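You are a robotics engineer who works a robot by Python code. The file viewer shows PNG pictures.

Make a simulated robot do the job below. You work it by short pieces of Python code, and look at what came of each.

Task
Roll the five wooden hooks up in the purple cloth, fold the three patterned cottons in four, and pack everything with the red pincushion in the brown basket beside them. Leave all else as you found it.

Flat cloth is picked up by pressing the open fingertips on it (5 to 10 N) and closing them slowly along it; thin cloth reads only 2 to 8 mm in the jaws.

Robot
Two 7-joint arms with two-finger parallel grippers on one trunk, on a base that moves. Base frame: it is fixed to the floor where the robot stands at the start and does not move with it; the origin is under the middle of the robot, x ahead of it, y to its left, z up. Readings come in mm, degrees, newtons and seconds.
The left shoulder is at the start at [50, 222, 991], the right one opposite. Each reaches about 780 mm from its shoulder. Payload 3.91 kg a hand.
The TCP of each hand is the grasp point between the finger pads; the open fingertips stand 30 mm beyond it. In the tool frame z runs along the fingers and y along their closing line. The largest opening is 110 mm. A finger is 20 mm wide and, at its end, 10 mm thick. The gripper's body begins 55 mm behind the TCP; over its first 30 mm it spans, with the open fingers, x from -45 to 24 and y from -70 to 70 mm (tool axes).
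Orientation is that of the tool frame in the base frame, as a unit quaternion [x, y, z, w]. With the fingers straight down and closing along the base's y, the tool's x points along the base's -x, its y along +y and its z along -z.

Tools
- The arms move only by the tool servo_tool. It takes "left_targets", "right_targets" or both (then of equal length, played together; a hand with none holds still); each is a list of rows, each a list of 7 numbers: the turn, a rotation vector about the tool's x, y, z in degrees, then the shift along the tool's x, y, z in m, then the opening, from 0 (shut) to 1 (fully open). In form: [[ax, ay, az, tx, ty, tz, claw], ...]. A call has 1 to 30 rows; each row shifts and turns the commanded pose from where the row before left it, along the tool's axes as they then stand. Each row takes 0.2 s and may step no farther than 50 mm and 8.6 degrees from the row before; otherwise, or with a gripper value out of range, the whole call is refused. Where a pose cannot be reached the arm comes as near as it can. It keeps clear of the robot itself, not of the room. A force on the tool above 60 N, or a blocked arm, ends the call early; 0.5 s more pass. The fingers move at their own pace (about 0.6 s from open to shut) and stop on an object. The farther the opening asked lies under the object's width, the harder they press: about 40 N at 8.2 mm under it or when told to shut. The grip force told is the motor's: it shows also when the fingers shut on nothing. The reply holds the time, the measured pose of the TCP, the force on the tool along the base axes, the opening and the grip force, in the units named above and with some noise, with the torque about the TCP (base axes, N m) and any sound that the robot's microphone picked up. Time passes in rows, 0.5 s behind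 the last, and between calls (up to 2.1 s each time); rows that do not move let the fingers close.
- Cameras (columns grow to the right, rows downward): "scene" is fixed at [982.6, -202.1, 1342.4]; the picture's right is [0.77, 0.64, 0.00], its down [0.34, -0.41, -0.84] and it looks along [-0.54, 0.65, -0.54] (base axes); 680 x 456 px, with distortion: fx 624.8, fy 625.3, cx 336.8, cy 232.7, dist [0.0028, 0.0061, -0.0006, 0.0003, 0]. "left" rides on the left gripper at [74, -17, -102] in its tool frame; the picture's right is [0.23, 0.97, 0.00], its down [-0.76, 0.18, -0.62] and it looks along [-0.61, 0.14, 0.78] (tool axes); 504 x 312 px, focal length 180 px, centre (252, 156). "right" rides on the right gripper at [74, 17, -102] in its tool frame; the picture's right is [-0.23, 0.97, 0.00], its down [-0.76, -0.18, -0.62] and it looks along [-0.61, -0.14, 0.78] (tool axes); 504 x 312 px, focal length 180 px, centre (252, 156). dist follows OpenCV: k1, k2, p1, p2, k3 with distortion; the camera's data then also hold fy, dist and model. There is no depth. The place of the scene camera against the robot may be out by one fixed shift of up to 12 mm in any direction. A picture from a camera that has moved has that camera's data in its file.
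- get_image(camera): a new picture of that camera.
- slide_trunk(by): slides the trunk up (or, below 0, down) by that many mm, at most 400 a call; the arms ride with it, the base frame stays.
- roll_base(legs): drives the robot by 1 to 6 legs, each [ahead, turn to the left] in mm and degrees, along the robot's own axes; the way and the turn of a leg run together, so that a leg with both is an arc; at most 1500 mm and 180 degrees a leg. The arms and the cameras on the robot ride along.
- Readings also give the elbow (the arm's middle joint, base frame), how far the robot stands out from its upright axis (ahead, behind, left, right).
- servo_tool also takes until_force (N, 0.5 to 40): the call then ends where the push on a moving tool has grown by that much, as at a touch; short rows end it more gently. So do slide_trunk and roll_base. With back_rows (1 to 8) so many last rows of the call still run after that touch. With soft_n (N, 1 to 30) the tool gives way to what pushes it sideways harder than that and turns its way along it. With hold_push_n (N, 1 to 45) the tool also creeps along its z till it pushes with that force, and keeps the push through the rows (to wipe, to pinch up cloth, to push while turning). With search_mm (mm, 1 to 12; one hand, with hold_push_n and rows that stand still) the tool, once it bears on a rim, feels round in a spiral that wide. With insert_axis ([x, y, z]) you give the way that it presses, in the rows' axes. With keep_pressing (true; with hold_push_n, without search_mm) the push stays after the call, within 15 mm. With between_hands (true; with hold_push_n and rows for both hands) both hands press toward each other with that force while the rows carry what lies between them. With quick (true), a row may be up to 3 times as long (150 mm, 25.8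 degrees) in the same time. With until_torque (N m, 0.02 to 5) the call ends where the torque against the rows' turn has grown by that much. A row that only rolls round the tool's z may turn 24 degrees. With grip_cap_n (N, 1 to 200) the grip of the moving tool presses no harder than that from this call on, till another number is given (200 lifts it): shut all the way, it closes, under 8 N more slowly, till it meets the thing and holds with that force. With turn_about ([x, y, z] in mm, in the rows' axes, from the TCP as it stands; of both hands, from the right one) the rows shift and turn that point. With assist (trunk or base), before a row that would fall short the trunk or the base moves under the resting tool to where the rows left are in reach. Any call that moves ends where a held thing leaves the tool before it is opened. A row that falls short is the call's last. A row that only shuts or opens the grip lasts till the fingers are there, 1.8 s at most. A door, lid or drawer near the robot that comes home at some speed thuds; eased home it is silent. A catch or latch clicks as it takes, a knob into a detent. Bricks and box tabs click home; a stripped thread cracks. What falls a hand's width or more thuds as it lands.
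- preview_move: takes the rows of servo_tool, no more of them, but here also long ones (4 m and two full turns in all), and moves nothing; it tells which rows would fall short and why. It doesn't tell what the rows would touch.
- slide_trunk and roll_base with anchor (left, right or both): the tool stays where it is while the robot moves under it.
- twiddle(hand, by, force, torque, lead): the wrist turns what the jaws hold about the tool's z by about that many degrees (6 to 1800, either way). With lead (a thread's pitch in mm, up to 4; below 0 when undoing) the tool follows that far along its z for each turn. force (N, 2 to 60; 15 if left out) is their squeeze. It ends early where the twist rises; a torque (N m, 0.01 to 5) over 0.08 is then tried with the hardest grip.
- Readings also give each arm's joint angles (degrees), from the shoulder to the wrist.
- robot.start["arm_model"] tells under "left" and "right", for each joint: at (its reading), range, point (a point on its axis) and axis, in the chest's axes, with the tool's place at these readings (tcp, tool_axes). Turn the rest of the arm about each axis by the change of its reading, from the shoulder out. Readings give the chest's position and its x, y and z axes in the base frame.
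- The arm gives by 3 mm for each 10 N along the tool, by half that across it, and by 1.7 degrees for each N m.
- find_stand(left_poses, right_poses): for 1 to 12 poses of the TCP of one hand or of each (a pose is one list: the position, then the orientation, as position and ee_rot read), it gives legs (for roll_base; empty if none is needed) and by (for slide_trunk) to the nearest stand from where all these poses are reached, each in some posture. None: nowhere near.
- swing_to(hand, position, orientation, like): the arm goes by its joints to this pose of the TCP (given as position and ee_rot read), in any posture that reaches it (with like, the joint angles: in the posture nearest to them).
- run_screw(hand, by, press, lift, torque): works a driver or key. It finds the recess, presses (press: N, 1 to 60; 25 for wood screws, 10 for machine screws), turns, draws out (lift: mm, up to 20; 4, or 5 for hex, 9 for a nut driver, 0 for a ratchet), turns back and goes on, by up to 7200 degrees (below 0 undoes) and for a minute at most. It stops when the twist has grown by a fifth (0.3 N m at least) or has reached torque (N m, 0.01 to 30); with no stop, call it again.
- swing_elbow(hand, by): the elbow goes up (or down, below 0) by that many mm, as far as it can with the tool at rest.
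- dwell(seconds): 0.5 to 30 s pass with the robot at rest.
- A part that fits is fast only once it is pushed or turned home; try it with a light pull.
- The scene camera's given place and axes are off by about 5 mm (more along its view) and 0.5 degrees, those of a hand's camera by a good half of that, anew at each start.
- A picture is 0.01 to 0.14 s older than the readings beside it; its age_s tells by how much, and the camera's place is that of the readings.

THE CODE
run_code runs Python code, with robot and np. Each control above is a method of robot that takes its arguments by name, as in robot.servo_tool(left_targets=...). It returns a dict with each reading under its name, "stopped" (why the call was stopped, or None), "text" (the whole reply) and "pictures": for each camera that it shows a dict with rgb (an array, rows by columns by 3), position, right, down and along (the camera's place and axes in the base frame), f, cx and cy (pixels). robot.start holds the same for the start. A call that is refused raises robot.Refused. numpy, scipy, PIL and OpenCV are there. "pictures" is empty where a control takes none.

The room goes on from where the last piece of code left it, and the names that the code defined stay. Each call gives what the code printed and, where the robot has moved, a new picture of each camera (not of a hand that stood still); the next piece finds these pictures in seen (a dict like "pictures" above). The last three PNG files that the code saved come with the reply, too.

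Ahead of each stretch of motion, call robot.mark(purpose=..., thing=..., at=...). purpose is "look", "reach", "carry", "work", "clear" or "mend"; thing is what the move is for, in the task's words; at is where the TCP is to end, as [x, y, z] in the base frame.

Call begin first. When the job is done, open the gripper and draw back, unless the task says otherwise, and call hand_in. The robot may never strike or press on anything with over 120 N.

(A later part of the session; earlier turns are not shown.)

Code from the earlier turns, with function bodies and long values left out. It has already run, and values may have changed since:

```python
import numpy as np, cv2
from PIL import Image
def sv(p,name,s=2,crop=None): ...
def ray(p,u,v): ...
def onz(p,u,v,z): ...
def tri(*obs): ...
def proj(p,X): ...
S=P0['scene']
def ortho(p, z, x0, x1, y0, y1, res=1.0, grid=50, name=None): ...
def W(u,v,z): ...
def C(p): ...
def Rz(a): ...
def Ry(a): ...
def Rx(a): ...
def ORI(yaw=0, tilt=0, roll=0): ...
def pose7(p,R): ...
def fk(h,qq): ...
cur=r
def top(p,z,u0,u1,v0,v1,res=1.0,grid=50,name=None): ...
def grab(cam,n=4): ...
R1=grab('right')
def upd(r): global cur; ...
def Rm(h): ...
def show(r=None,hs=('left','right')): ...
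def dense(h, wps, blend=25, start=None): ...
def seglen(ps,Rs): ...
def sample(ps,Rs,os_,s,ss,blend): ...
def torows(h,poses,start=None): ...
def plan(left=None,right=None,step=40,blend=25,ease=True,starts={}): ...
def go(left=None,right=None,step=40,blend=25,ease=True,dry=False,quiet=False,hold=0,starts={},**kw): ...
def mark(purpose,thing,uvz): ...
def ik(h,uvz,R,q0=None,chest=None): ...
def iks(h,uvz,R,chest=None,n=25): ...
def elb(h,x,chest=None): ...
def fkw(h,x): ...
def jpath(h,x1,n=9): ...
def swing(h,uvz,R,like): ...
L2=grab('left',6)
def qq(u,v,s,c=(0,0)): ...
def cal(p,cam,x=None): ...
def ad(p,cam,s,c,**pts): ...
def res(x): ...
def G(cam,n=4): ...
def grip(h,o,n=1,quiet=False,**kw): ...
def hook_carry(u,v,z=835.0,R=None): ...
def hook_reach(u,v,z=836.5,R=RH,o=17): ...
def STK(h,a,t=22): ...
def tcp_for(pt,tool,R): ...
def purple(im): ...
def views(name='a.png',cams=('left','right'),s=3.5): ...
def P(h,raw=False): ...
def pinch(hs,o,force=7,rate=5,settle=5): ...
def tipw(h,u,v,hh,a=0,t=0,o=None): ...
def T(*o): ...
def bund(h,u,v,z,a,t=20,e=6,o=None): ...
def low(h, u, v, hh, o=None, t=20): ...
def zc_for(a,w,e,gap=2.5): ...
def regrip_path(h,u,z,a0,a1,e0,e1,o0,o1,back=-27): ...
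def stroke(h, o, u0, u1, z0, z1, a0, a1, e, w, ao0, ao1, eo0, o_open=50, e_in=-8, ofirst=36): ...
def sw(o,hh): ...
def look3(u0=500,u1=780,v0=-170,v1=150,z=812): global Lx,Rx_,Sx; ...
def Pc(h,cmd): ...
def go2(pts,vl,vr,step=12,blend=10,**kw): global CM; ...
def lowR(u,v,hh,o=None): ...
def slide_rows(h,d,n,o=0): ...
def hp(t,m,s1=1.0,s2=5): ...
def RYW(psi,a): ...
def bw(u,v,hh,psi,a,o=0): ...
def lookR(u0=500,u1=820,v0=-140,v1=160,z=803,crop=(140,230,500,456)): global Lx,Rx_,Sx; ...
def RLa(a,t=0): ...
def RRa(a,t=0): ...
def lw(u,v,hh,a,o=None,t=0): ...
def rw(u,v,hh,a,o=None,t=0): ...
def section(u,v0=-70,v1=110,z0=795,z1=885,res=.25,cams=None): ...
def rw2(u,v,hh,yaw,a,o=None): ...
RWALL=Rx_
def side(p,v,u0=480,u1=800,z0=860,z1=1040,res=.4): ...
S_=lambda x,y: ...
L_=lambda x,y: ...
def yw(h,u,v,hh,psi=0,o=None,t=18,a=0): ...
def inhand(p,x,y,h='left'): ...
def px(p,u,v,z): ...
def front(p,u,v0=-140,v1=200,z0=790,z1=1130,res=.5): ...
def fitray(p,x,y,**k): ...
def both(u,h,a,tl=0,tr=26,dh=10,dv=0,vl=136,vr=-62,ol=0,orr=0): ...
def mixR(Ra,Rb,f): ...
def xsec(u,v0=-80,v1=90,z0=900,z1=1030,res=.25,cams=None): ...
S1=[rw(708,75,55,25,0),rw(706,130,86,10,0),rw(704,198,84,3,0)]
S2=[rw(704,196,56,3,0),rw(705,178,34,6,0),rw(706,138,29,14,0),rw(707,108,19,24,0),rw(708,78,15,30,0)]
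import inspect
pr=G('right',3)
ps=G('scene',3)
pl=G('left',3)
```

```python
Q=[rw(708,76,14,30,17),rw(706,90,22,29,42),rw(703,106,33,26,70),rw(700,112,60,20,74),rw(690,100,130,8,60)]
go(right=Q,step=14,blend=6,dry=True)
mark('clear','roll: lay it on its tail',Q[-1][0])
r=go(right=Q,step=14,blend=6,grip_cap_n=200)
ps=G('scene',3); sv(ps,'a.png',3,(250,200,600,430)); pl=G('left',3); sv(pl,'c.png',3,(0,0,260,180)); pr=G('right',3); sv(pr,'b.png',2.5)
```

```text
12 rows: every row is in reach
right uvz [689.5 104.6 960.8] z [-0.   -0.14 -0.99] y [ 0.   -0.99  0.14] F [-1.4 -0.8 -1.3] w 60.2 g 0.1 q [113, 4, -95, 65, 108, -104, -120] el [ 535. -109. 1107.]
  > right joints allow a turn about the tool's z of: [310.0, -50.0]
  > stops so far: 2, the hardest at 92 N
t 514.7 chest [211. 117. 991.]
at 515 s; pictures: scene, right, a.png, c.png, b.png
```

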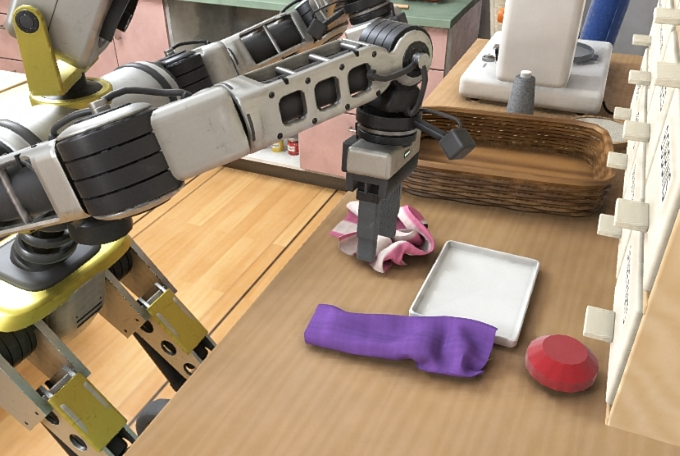

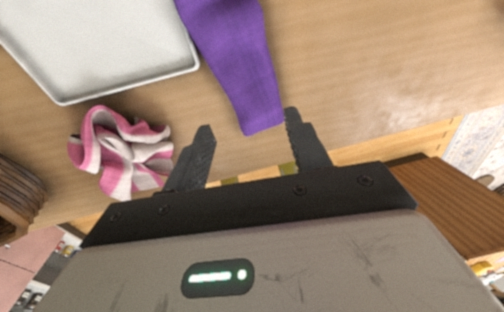

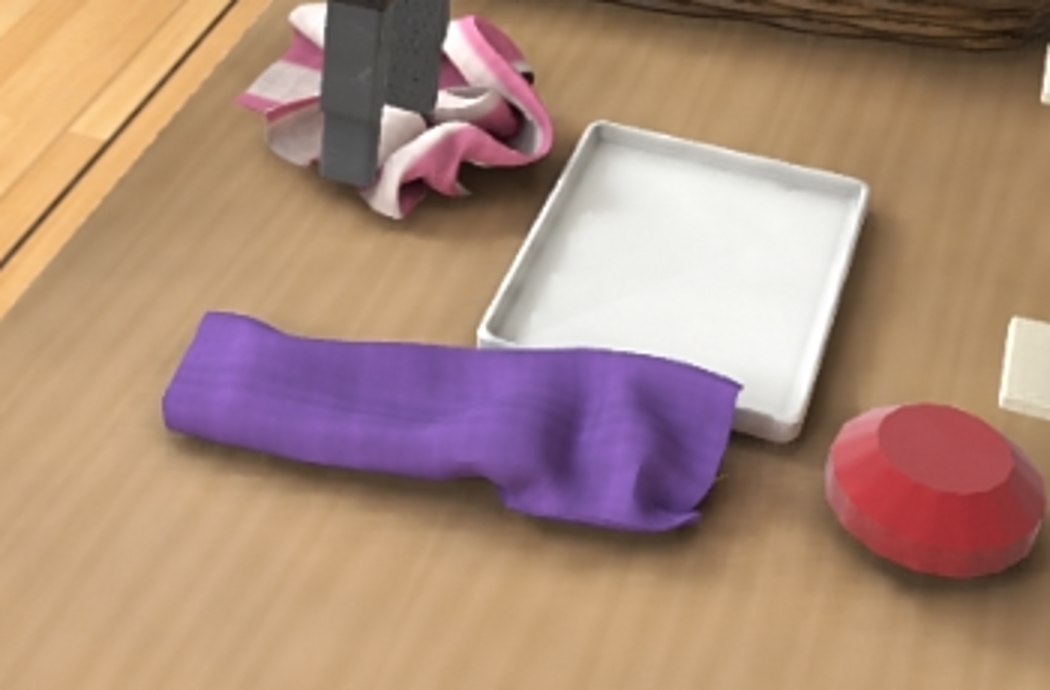

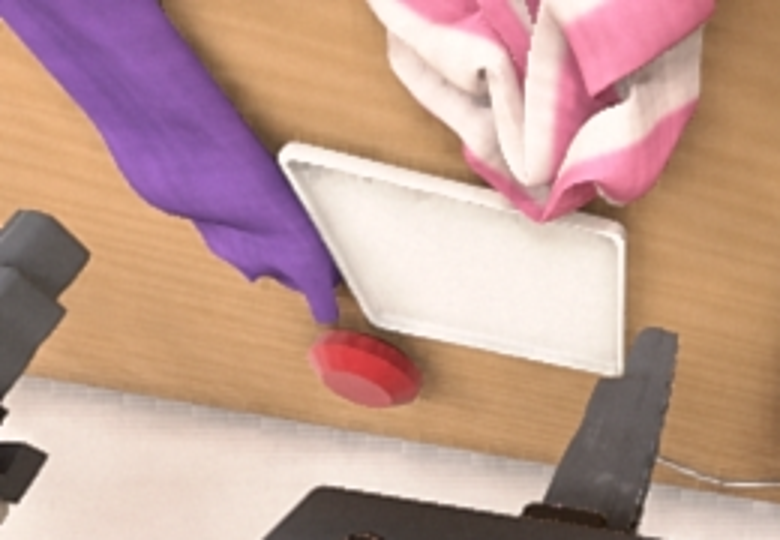

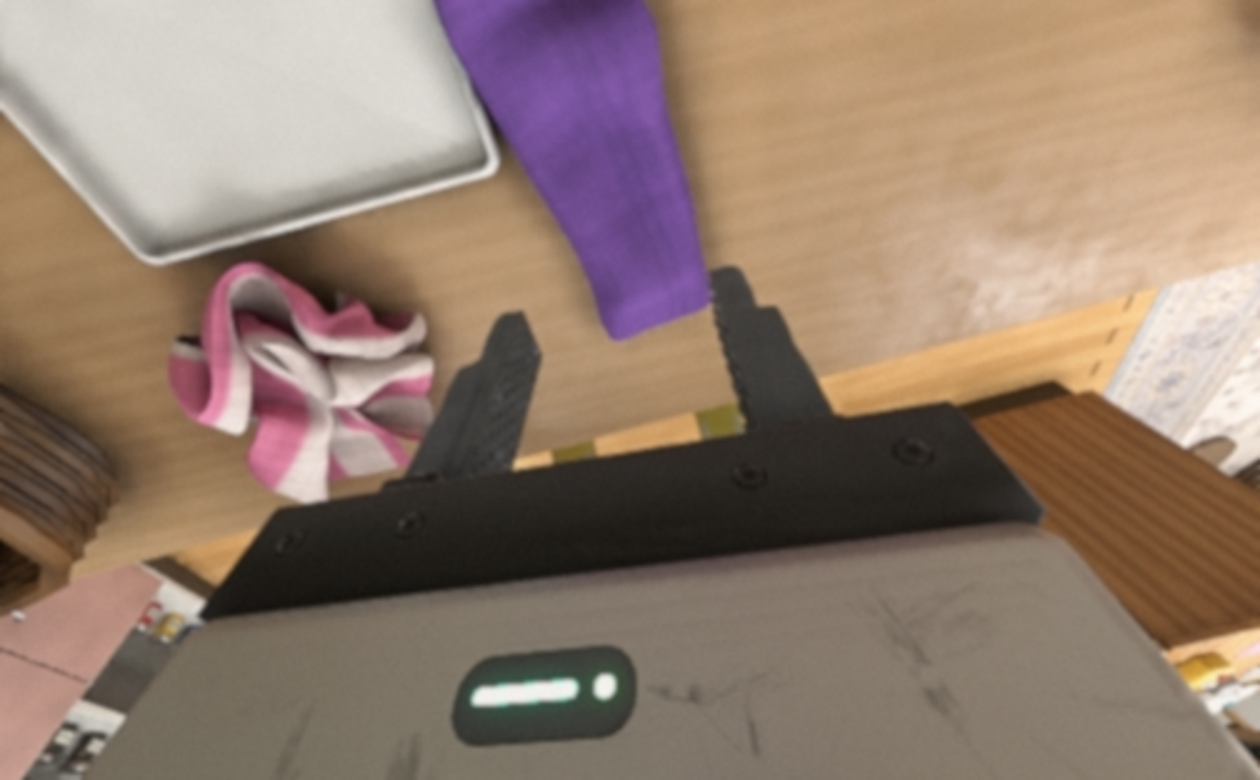

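```python
ps=G('scene',6); pl=G('left',6); pr=G('right',6)
a=top(ps,815,560,900,-20,200,0.5,20); b=top(pl,815,560,900,-20,200,0.5,20); c=top(pr,815,560,900,-20,200,0.5,20)
Image.fromarray(np.hstack([a,b,c])).save('a.png')
a=top(ps,830,500,760,170,430,0.4,20); b=top(pl,830,500,760,170,430,0.4,20); c=top(pr,830,500,760,170,430,0.4,20)
Image.fromarray(np.hstack([a,b,c])).save('b.png')
sv(ps,'c.png',8,(320,190,450,285))
PS1,PL1,PR1=ps,pl,pr
```

```text
at 515 s; pictures: a.png, b.png, c.png
```

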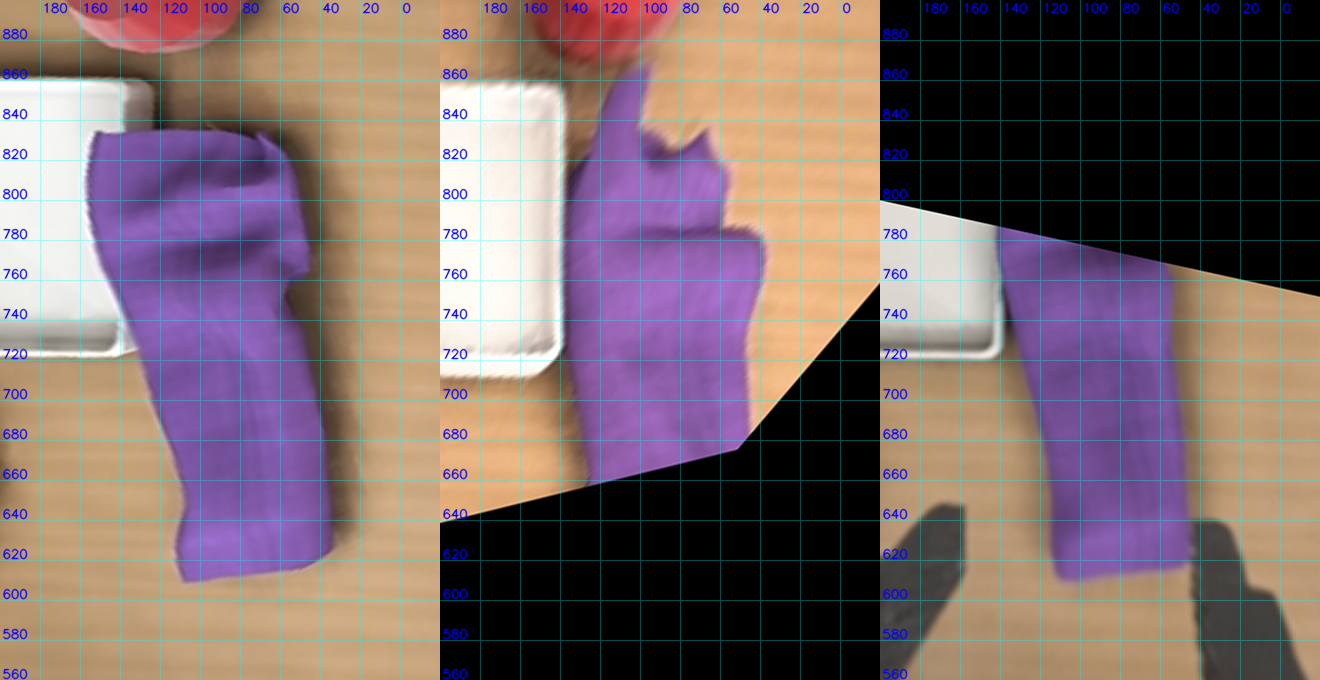

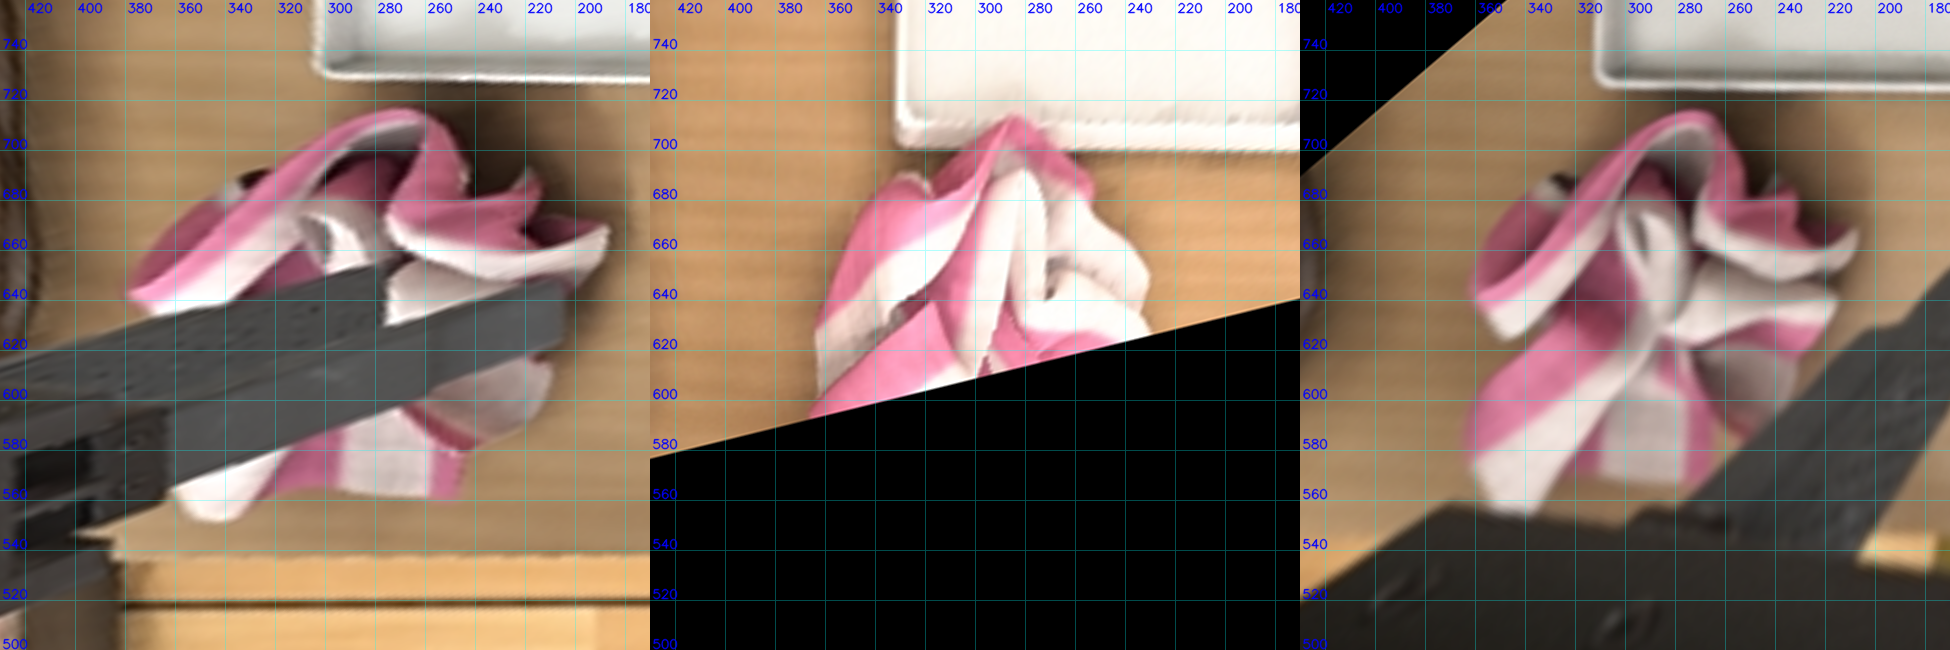

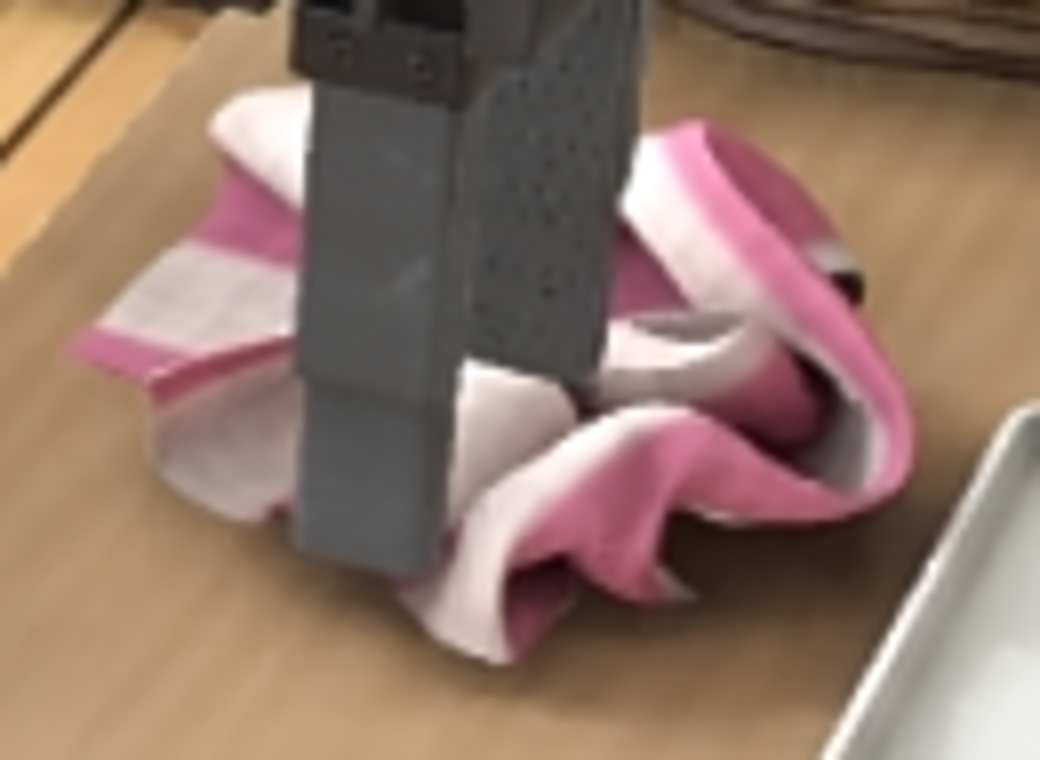

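```python
print(type(RWALL), RWALL.keys() if isinstance(RWALL,dict) else None)
print(C(RWALL['position']), C(RWALL['along']))
sv(RWALL,'a.png',3)
print(cur['text'])
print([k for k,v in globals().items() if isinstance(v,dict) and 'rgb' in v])
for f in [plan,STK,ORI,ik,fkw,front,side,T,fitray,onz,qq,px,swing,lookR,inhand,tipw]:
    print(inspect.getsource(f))
```

```text
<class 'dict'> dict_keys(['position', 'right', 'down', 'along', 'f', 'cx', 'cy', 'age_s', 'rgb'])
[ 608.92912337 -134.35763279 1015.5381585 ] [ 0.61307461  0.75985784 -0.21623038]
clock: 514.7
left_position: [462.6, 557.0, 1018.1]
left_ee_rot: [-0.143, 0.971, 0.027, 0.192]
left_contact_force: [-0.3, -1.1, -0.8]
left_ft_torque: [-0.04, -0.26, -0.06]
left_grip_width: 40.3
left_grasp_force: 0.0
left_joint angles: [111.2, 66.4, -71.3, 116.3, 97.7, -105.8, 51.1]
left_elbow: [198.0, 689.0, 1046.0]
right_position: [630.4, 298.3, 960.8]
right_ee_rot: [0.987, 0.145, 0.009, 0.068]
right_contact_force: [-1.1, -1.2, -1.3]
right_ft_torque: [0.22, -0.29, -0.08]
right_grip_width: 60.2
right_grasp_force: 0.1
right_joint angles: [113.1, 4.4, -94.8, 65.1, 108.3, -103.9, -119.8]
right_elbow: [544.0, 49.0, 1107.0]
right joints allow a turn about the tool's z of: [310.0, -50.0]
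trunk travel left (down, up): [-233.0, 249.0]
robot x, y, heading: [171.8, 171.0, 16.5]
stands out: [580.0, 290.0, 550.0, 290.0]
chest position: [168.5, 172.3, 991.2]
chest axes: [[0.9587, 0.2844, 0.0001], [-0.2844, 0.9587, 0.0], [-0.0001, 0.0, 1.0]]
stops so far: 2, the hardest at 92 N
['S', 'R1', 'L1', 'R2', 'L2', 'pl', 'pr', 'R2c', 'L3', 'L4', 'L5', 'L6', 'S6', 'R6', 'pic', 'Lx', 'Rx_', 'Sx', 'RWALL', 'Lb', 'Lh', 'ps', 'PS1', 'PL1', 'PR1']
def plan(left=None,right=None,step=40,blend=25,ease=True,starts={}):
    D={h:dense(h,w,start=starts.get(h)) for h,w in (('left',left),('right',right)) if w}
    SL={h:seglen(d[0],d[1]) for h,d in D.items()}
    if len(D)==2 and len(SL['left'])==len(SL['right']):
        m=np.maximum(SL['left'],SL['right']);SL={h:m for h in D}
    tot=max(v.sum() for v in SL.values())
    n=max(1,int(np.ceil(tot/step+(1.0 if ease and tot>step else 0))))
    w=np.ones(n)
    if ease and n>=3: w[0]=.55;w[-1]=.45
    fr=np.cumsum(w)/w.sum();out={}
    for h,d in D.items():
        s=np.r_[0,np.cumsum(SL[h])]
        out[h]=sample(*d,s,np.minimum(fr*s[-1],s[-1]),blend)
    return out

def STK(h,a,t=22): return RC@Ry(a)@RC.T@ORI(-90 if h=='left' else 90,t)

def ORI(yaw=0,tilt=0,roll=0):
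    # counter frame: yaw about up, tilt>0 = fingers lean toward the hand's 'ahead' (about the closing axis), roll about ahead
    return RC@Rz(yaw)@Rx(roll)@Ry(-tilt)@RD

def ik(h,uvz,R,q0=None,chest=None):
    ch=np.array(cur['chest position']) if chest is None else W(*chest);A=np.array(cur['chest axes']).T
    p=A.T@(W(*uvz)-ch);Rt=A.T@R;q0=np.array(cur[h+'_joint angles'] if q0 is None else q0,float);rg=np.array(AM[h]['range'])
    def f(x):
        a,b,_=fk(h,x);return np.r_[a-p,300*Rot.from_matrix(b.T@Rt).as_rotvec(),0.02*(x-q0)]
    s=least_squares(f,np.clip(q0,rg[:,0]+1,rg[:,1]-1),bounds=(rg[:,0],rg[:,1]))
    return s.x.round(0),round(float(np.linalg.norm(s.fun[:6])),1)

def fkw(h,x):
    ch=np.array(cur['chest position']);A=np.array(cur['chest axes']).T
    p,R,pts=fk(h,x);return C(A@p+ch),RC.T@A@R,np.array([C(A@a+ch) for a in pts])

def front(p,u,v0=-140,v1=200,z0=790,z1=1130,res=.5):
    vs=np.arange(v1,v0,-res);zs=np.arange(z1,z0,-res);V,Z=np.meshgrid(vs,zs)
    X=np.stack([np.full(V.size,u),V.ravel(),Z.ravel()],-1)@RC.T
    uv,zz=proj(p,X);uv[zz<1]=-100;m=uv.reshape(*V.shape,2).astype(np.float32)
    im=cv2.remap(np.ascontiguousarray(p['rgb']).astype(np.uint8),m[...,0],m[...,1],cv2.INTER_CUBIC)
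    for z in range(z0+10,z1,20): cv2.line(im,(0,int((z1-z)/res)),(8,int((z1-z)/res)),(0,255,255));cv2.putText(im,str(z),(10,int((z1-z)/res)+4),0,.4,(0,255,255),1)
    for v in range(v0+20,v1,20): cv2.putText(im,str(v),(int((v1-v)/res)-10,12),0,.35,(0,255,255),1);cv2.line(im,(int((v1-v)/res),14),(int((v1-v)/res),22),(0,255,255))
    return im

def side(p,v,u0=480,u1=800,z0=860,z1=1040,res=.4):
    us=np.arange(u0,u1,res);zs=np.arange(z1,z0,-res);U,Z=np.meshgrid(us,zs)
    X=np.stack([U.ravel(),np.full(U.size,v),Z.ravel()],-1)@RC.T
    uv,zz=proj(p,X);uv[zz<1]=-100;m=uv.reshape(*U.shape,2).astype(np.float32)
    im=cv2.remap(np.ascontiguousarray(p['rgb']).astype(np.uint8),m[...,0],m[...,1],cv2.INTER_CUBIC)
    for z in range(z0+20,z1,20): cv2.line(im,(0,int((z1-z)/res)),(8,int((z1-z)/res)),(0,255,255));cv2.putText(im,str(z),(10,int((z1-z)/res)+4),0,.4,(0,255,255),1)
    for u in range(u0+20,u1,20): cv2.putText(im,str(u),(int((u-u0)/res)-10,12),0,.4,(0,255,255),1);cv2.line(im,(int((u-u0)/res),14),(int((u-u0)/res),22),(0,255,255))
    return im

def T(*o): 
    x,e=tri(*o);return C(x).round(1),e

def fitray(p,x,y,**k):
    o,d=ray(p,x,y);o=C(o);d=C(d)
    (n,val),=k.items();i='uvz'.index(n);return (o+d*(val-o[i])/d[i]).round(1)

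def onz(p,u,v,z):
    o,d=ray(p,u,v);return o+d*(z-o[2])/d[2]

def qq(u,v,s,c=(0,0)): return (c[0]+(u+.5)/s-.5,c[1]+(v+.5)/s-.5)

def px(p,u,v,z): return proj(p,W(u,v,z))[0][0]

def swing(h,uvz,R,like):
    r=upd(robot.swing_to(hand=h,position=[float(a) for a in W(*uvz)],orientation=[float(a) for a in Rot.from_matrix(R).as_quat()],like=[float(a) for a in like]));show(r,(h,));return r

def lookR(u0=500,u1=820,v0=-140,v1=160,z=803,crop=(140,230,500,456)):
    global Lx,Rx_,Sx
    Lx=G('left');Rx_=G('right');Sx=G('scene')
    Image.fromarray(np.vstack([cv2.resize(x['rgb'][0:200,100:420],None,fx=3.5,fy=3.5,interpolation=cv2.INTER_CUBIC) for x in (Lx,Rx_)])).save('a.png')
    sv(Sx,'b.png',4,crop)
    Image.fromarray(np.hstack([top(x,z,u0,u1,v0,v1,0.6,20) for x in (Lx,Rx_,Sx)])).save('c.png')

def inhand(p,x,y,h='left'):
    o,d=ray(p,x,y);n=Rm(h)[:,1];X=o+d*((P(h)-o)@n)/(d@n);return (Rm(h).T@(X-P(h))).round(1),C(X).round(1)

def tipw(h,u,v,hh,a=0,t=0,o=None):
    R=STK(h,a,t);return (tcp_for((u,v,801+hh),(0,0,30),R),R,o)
at 515 s; pictures: a.png
```

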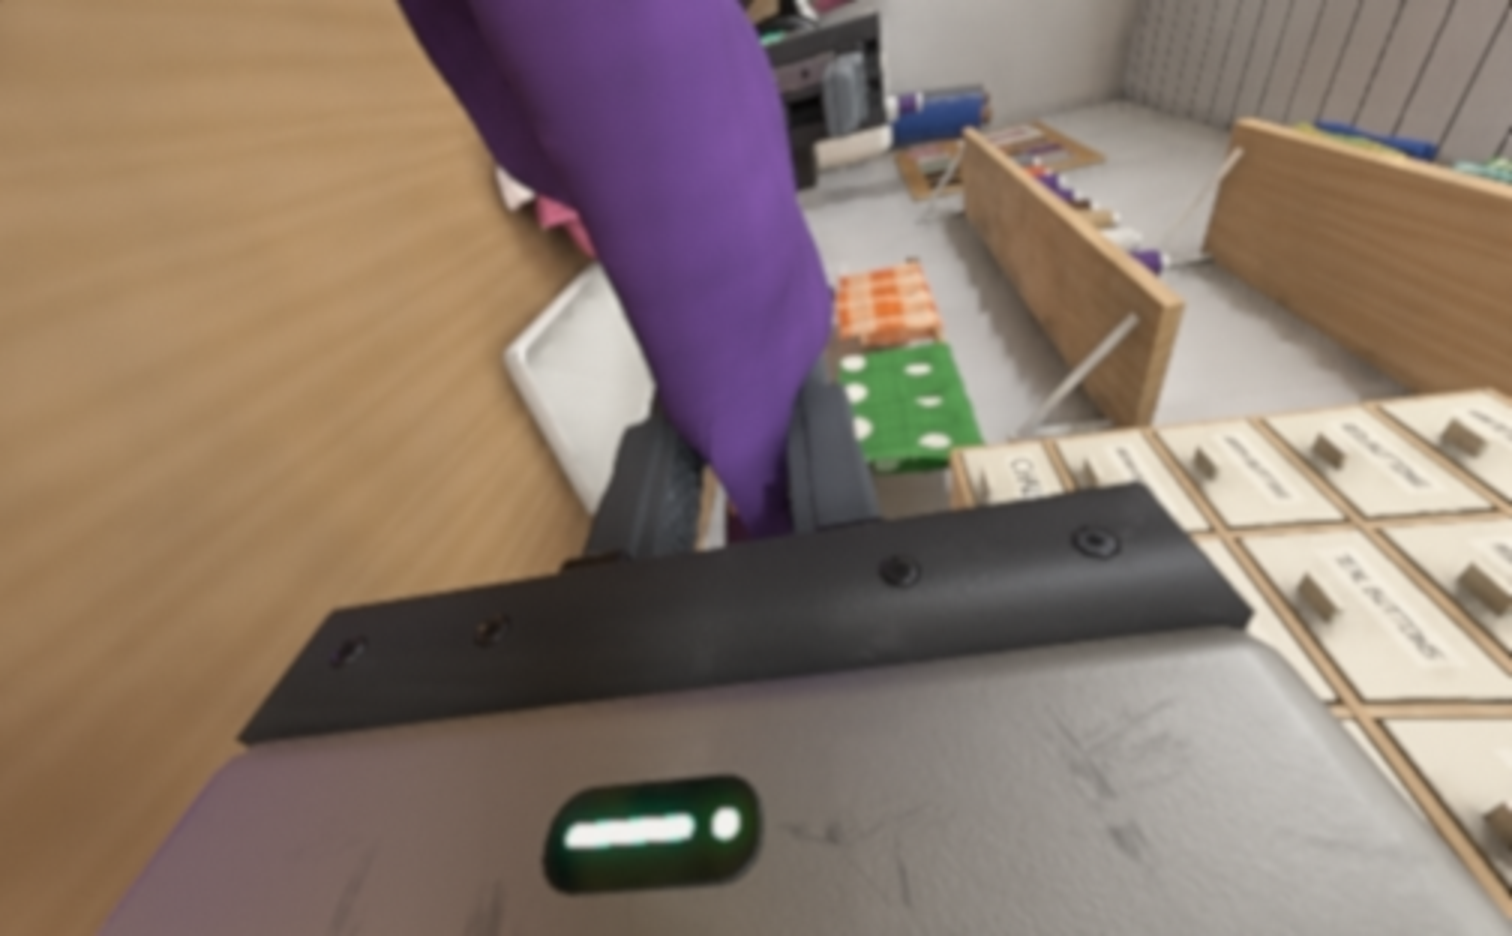

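```python
names=['R1','L1','R2','L2','L3','L4','L5','L6','R6','Lb','Lh','pic']
ims=[]
for n in names:
    im=np.ascontiguousarray(globals()[n]['rgb']).astype(np.uint8)
    im=cv2.resize(im,(630,390),interpolation=cv2.INTER_CUBIC); cv2.putText(im,n,(5,380),0,1,(255,0,0),2); ims.append(im)
Image.fromarray(np.vstack([np.hstack(ims[i:i+3]) for i in (0,3)])).save('a.png')
Image.fromarray(np.vstack([np.hstack(ims[i:i+3]) for i in (6,9)])).save('b.png')
sv(robot.start['pictures']['scene'],'c.png',2)
```

```text
at 515 s; pictures: a.png, b.png, c.png
```

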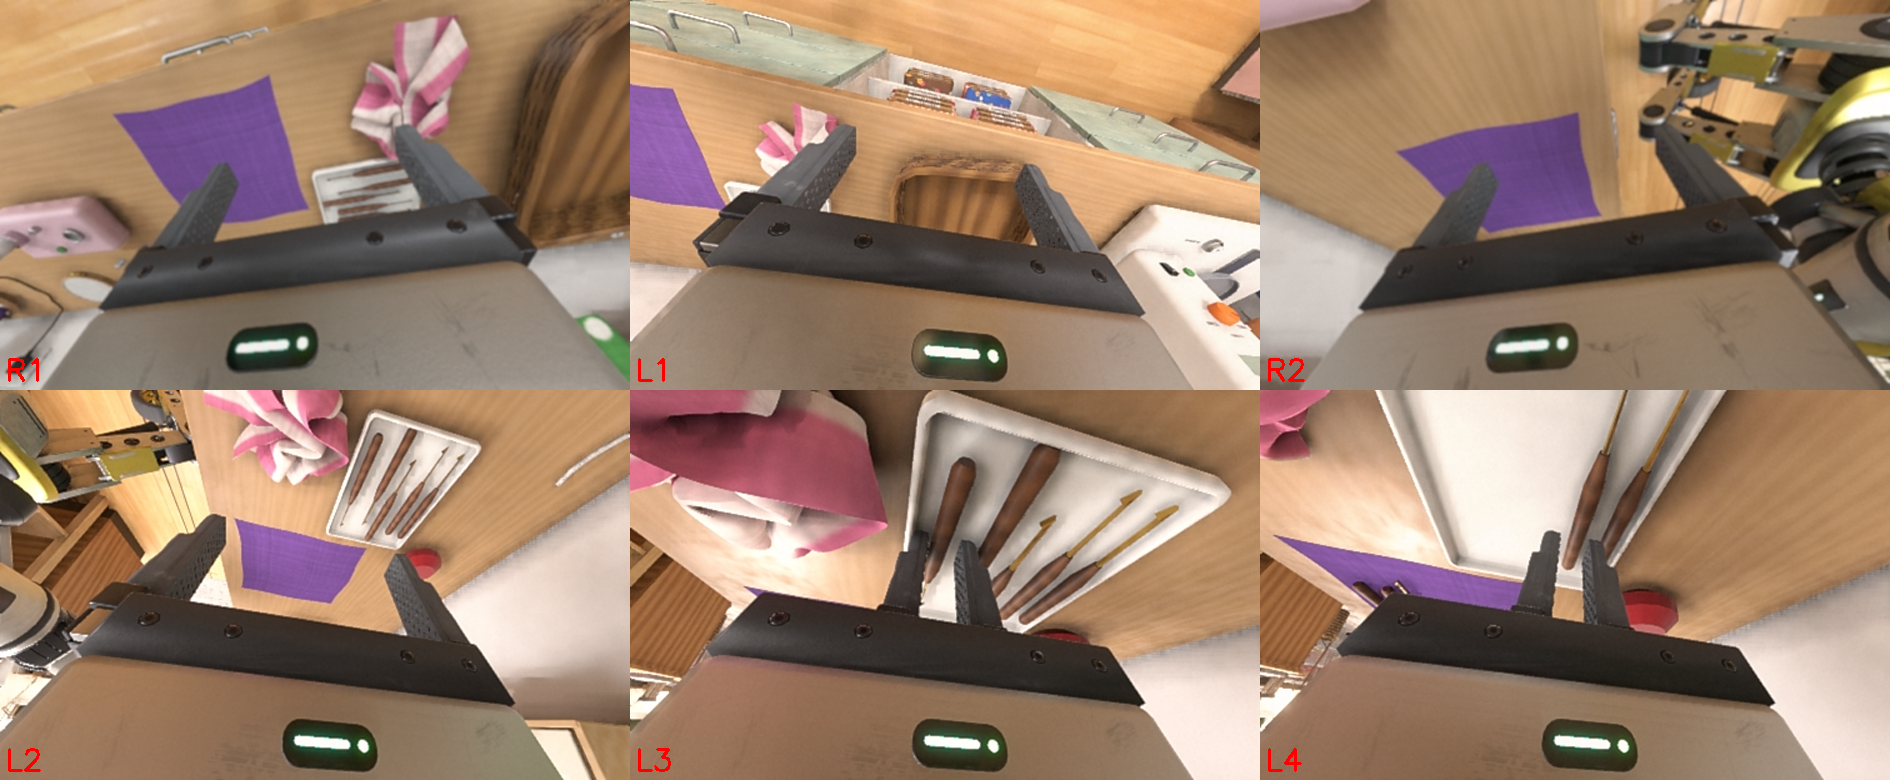

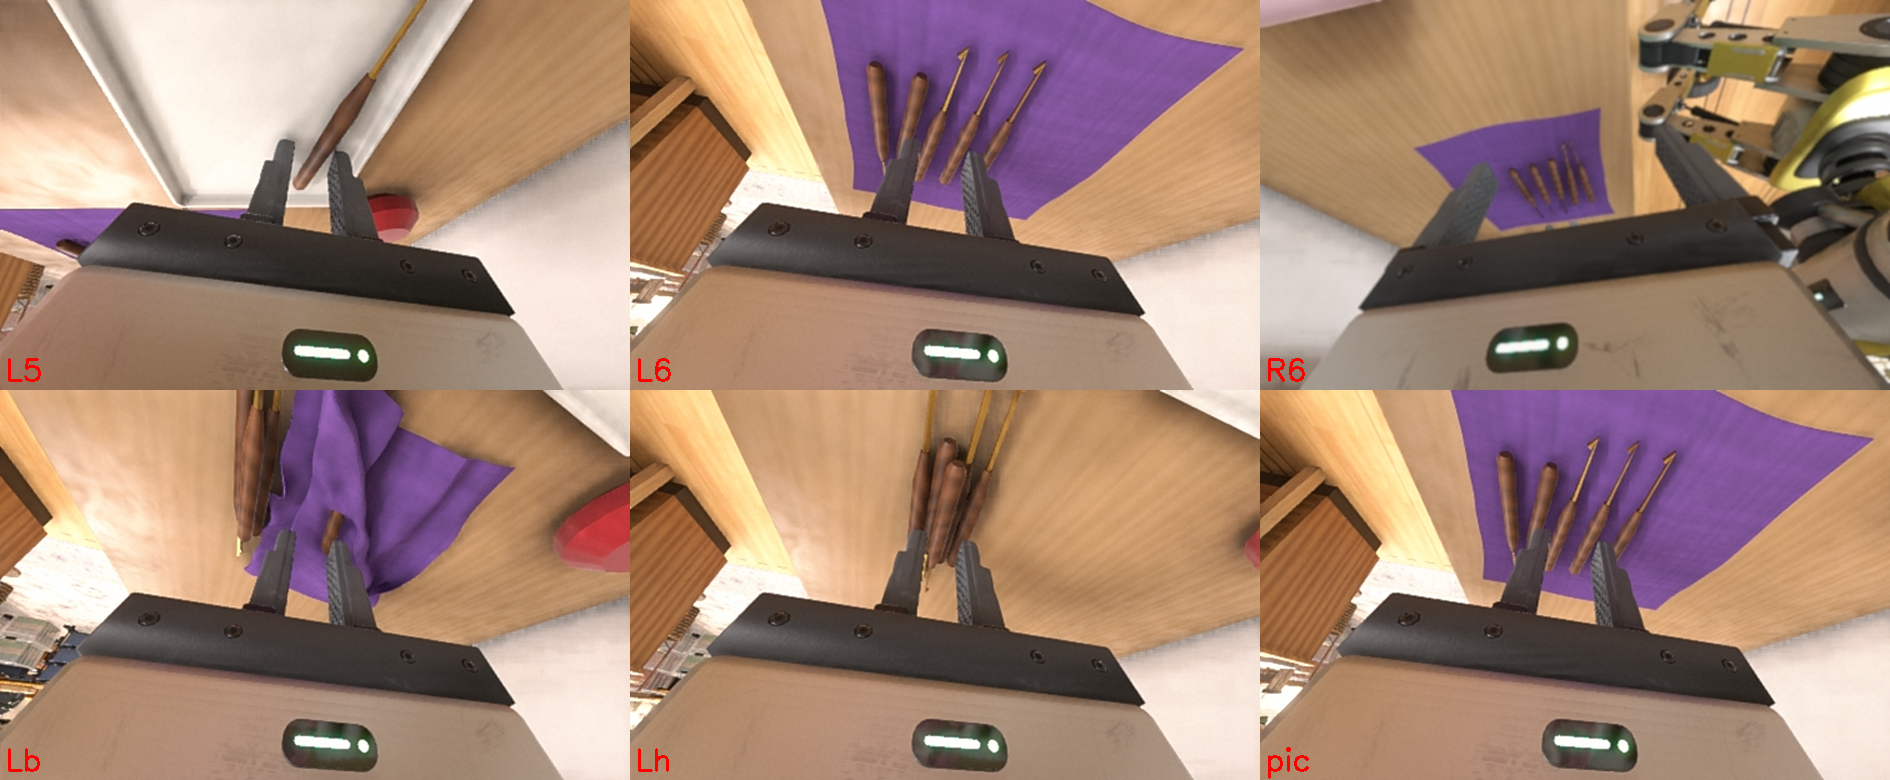

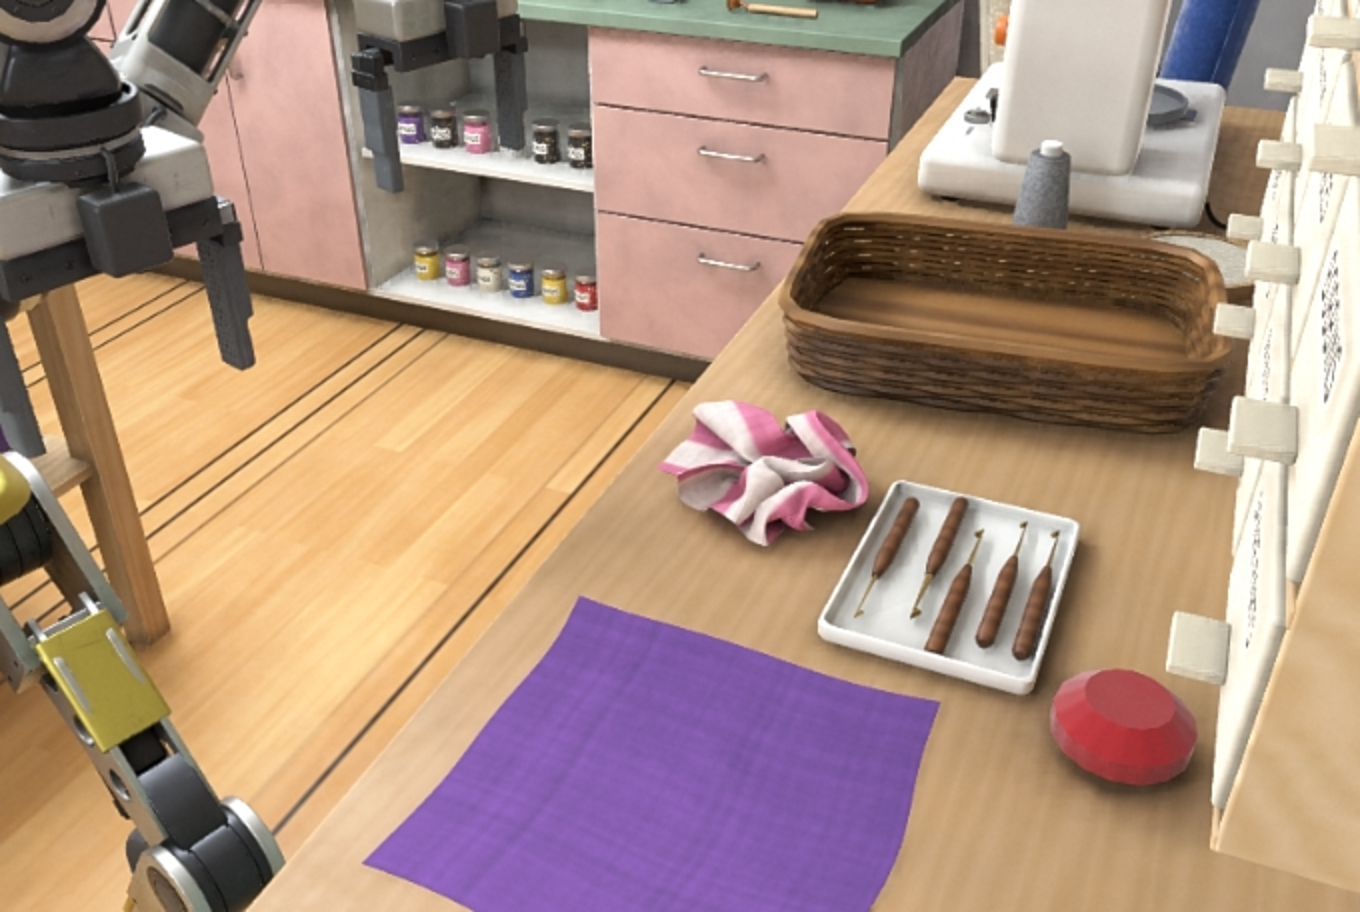

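```python
def crop_at(p,uvz,rad,size=640):
    c=px(p,*uvz); d=(W(*uvz)-np.array(p['position']))@np.array(p['along']); r=rad*p['f']/d
    M=np.array([[2*r/size,0,c[0]-r],[0,2*r/size,c[1]-r]],np.float32)
    im=cv2.warpAffine(np.ascontiguousarray(p['rgb']).astype(np.uint8),M,(size,size),flags=cv2.INTER_CUBIC|cv2.WARP_INVERSE_MAP)
    return im,M
H=(630,295,825)
ims=[];CM={}
for n in ['S','R1','L2','PR1','PL1','L3']:
    im,M=crop_at(globals()[n],H,125); CM[n]=M; cv2.putText(im,n,(5,630),0,1,(255,0,0),2); ims.append(im)
Image.fromarray(np.hstack(ims[:3])).save('a.png');Image.fromarray(np.hstack(ims[3:])).save('b.png')
for n in CM: print(n,C(globals()[n]['position']).round(0))
```

```text
S [ 883. -476. 1342.]
R1 [ 510.  191. 1142.]
L2 [ 663.  423. 1101.]
PR1 [ 762.  100. 1065.]
PL1 [ 496.  387. 1085.]
L3 [735. 361. 907.]
at 515 s; pictures: a.png, b.png
```

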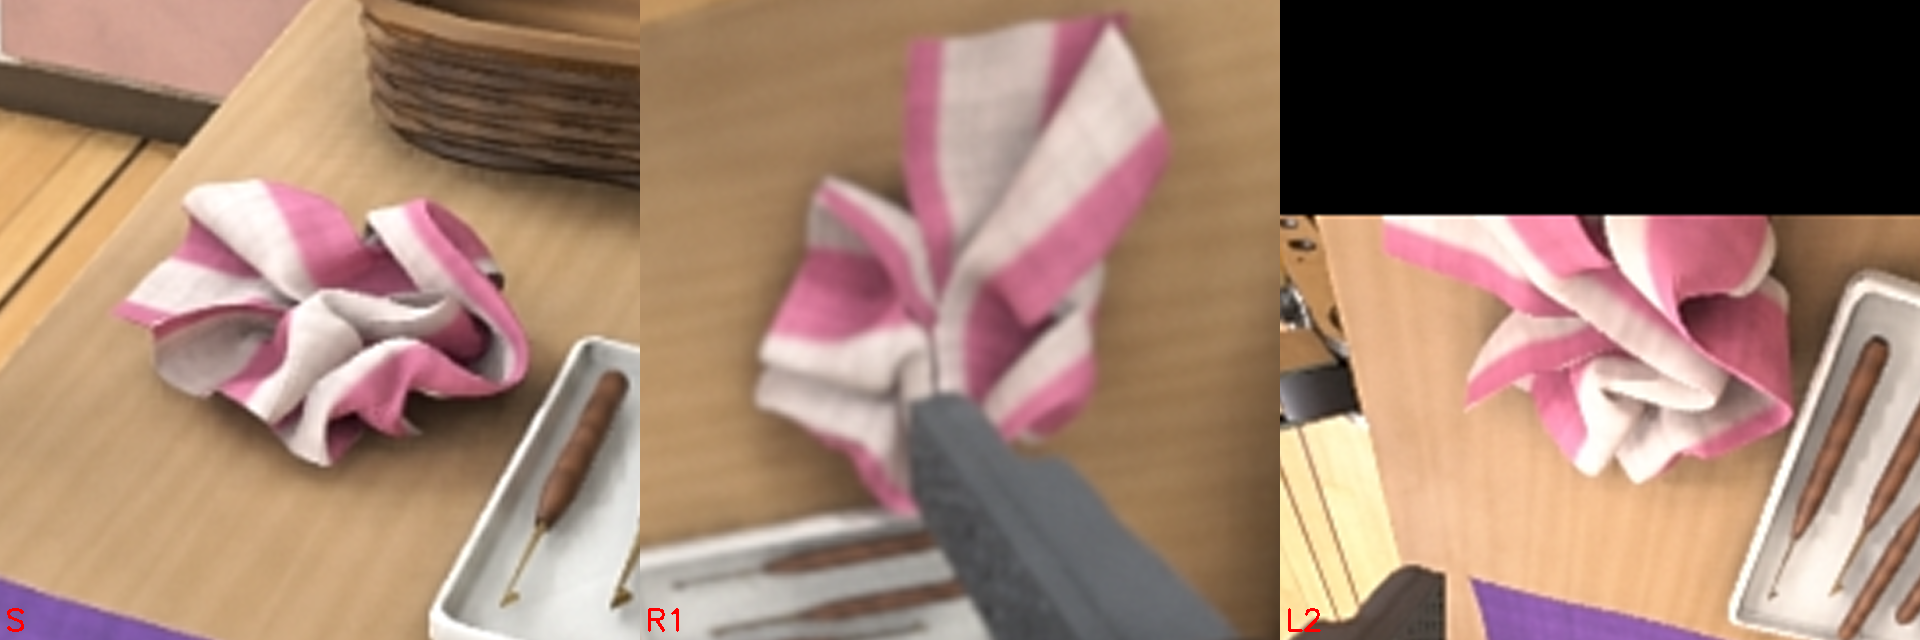

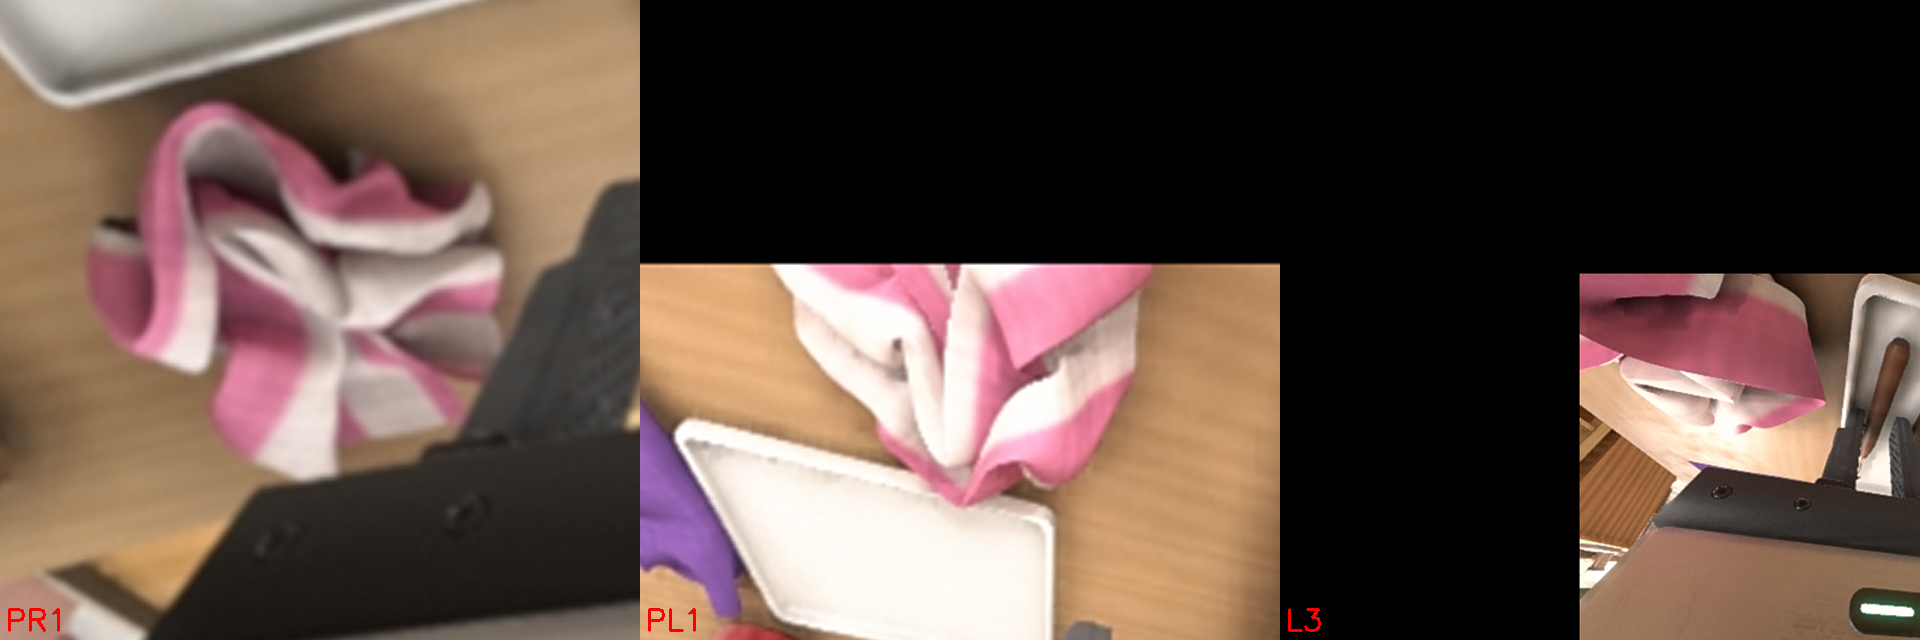

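```python
H=(585,265,830)
ims=[];CM={}
for n in ['S','R1','L2']:
    im,M=crop_at(globals()[n],H,80); CM[n]=M; cv2.putText(im,n,(5,630),0,1,(255,0,0),2); ims.append(im)
Image.fromarray(np.hstack(ims)).save('a.png')
def cp(n,x,y):
    x=x%640; y=y%640; q=CM[n]@np.array([x,y,1.]); return (globals()[n],float(q[0]),float(q[1]))
print(S.keys(),R1.keys(),L2.keys(),PS1.keys()); print(S['position'],PS1['position'])
```

```text
dict_keys(['position', 'right', 'down', 'along', 'f', 'cx', 'cy', 'fy', 'dist', 'model', 'age_s', 'rgb']) dict_keys(['position', 'right', 'down', 'along', 'f', 'cx', 'cy', 'age_s', 'rgb']) dict_keys(['position', 'right', 'down', 'along', 'f', 'cx', 'cy', 'age_s', 'rgb']) dict_keys(['position', 'right', 'down', 'along', 'f', 'cx', 'cy', 'fy', 'dist', 'model', 'age_s', 'rgb'])
[ 982.6 -202.1 1342.4] [ 984.98836751 -199.92712073 1333.66645356]
at 515 s; pictures: a.png
```

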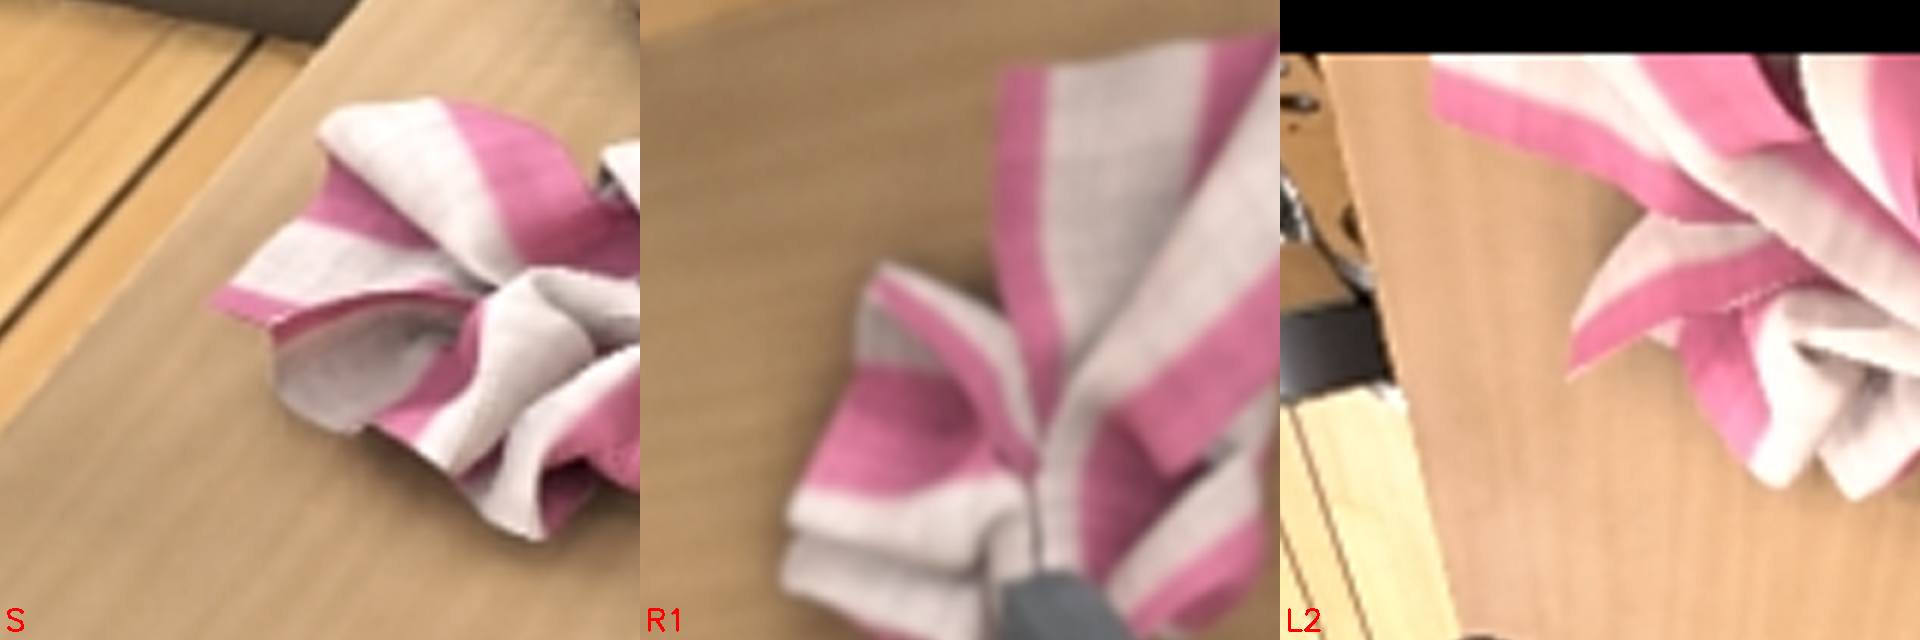

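```python
CP={'S':cal(S,'scene'),'R1':cal(R1,'right'),'L2':cal(L2,'left')}
def cp(n,x,y):
    x=x%640; y=y%640; q=CM[n]@np.array([x,y,1.]); return (CP[n],float(q[0]),float(q[1]))
pts={'A':[('S',207,305),('R1',1001,66),('L2',1432,120)],
'A stripe':[('S',228,284),('R1',1050,66),('L2',1432,85)],
'A white/pink':[('S',293,218),('R1',1207,40)],
'B':[('S',275,345),('R1',868,300),('L2',1568,378)],
'B stripe':[('S',272,325),('R1',876,275),('L2',1572,340)],
'B white/pink':[('S',368,420),('R1',853,368)],
'B next':[('S',418,447),('R1',795,490),('L2',1748,465)],
'valley':[('S',480,298),('R1',1035,470),('L2',1830,280)],
'ridge':[('S',440,98),('R1',1280,245)]}
for k,v in pts.items(): print(k,T(*[cp(*x) for x in v]))
```

```text
A (array([541.8, 286.2, 802. ]), [1.3, 1.6, 0.4])
A stripe (array([544.2, 295.5, 804.5]), [0.8, 1.4, 1.0])
A white/pink (array([546.8, 332.9, 804.1]), [0.8, 0.8])
B (array([578.3, 245.5, 825.4]), [1.7, 0.6, 1.9])
B stripe (array([575.7, 251.6, 822.8]), [2.4, 3.1, 2.3])
B white/pink (array([601.3, 245.7, 806.5]), [3.3, 3.3])
B next (array([624.2, 225.1, 817.7]), [1.6, 2.0, 1.2])
valley (array([630.7, 284.7, 826.1]), [11.3, 2.4, 11.6])
ridge (array([585.3, 211.3, 906.7]), [45.8, 45.8])
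at 515 s; pictures: none, as the robot has not moved
```

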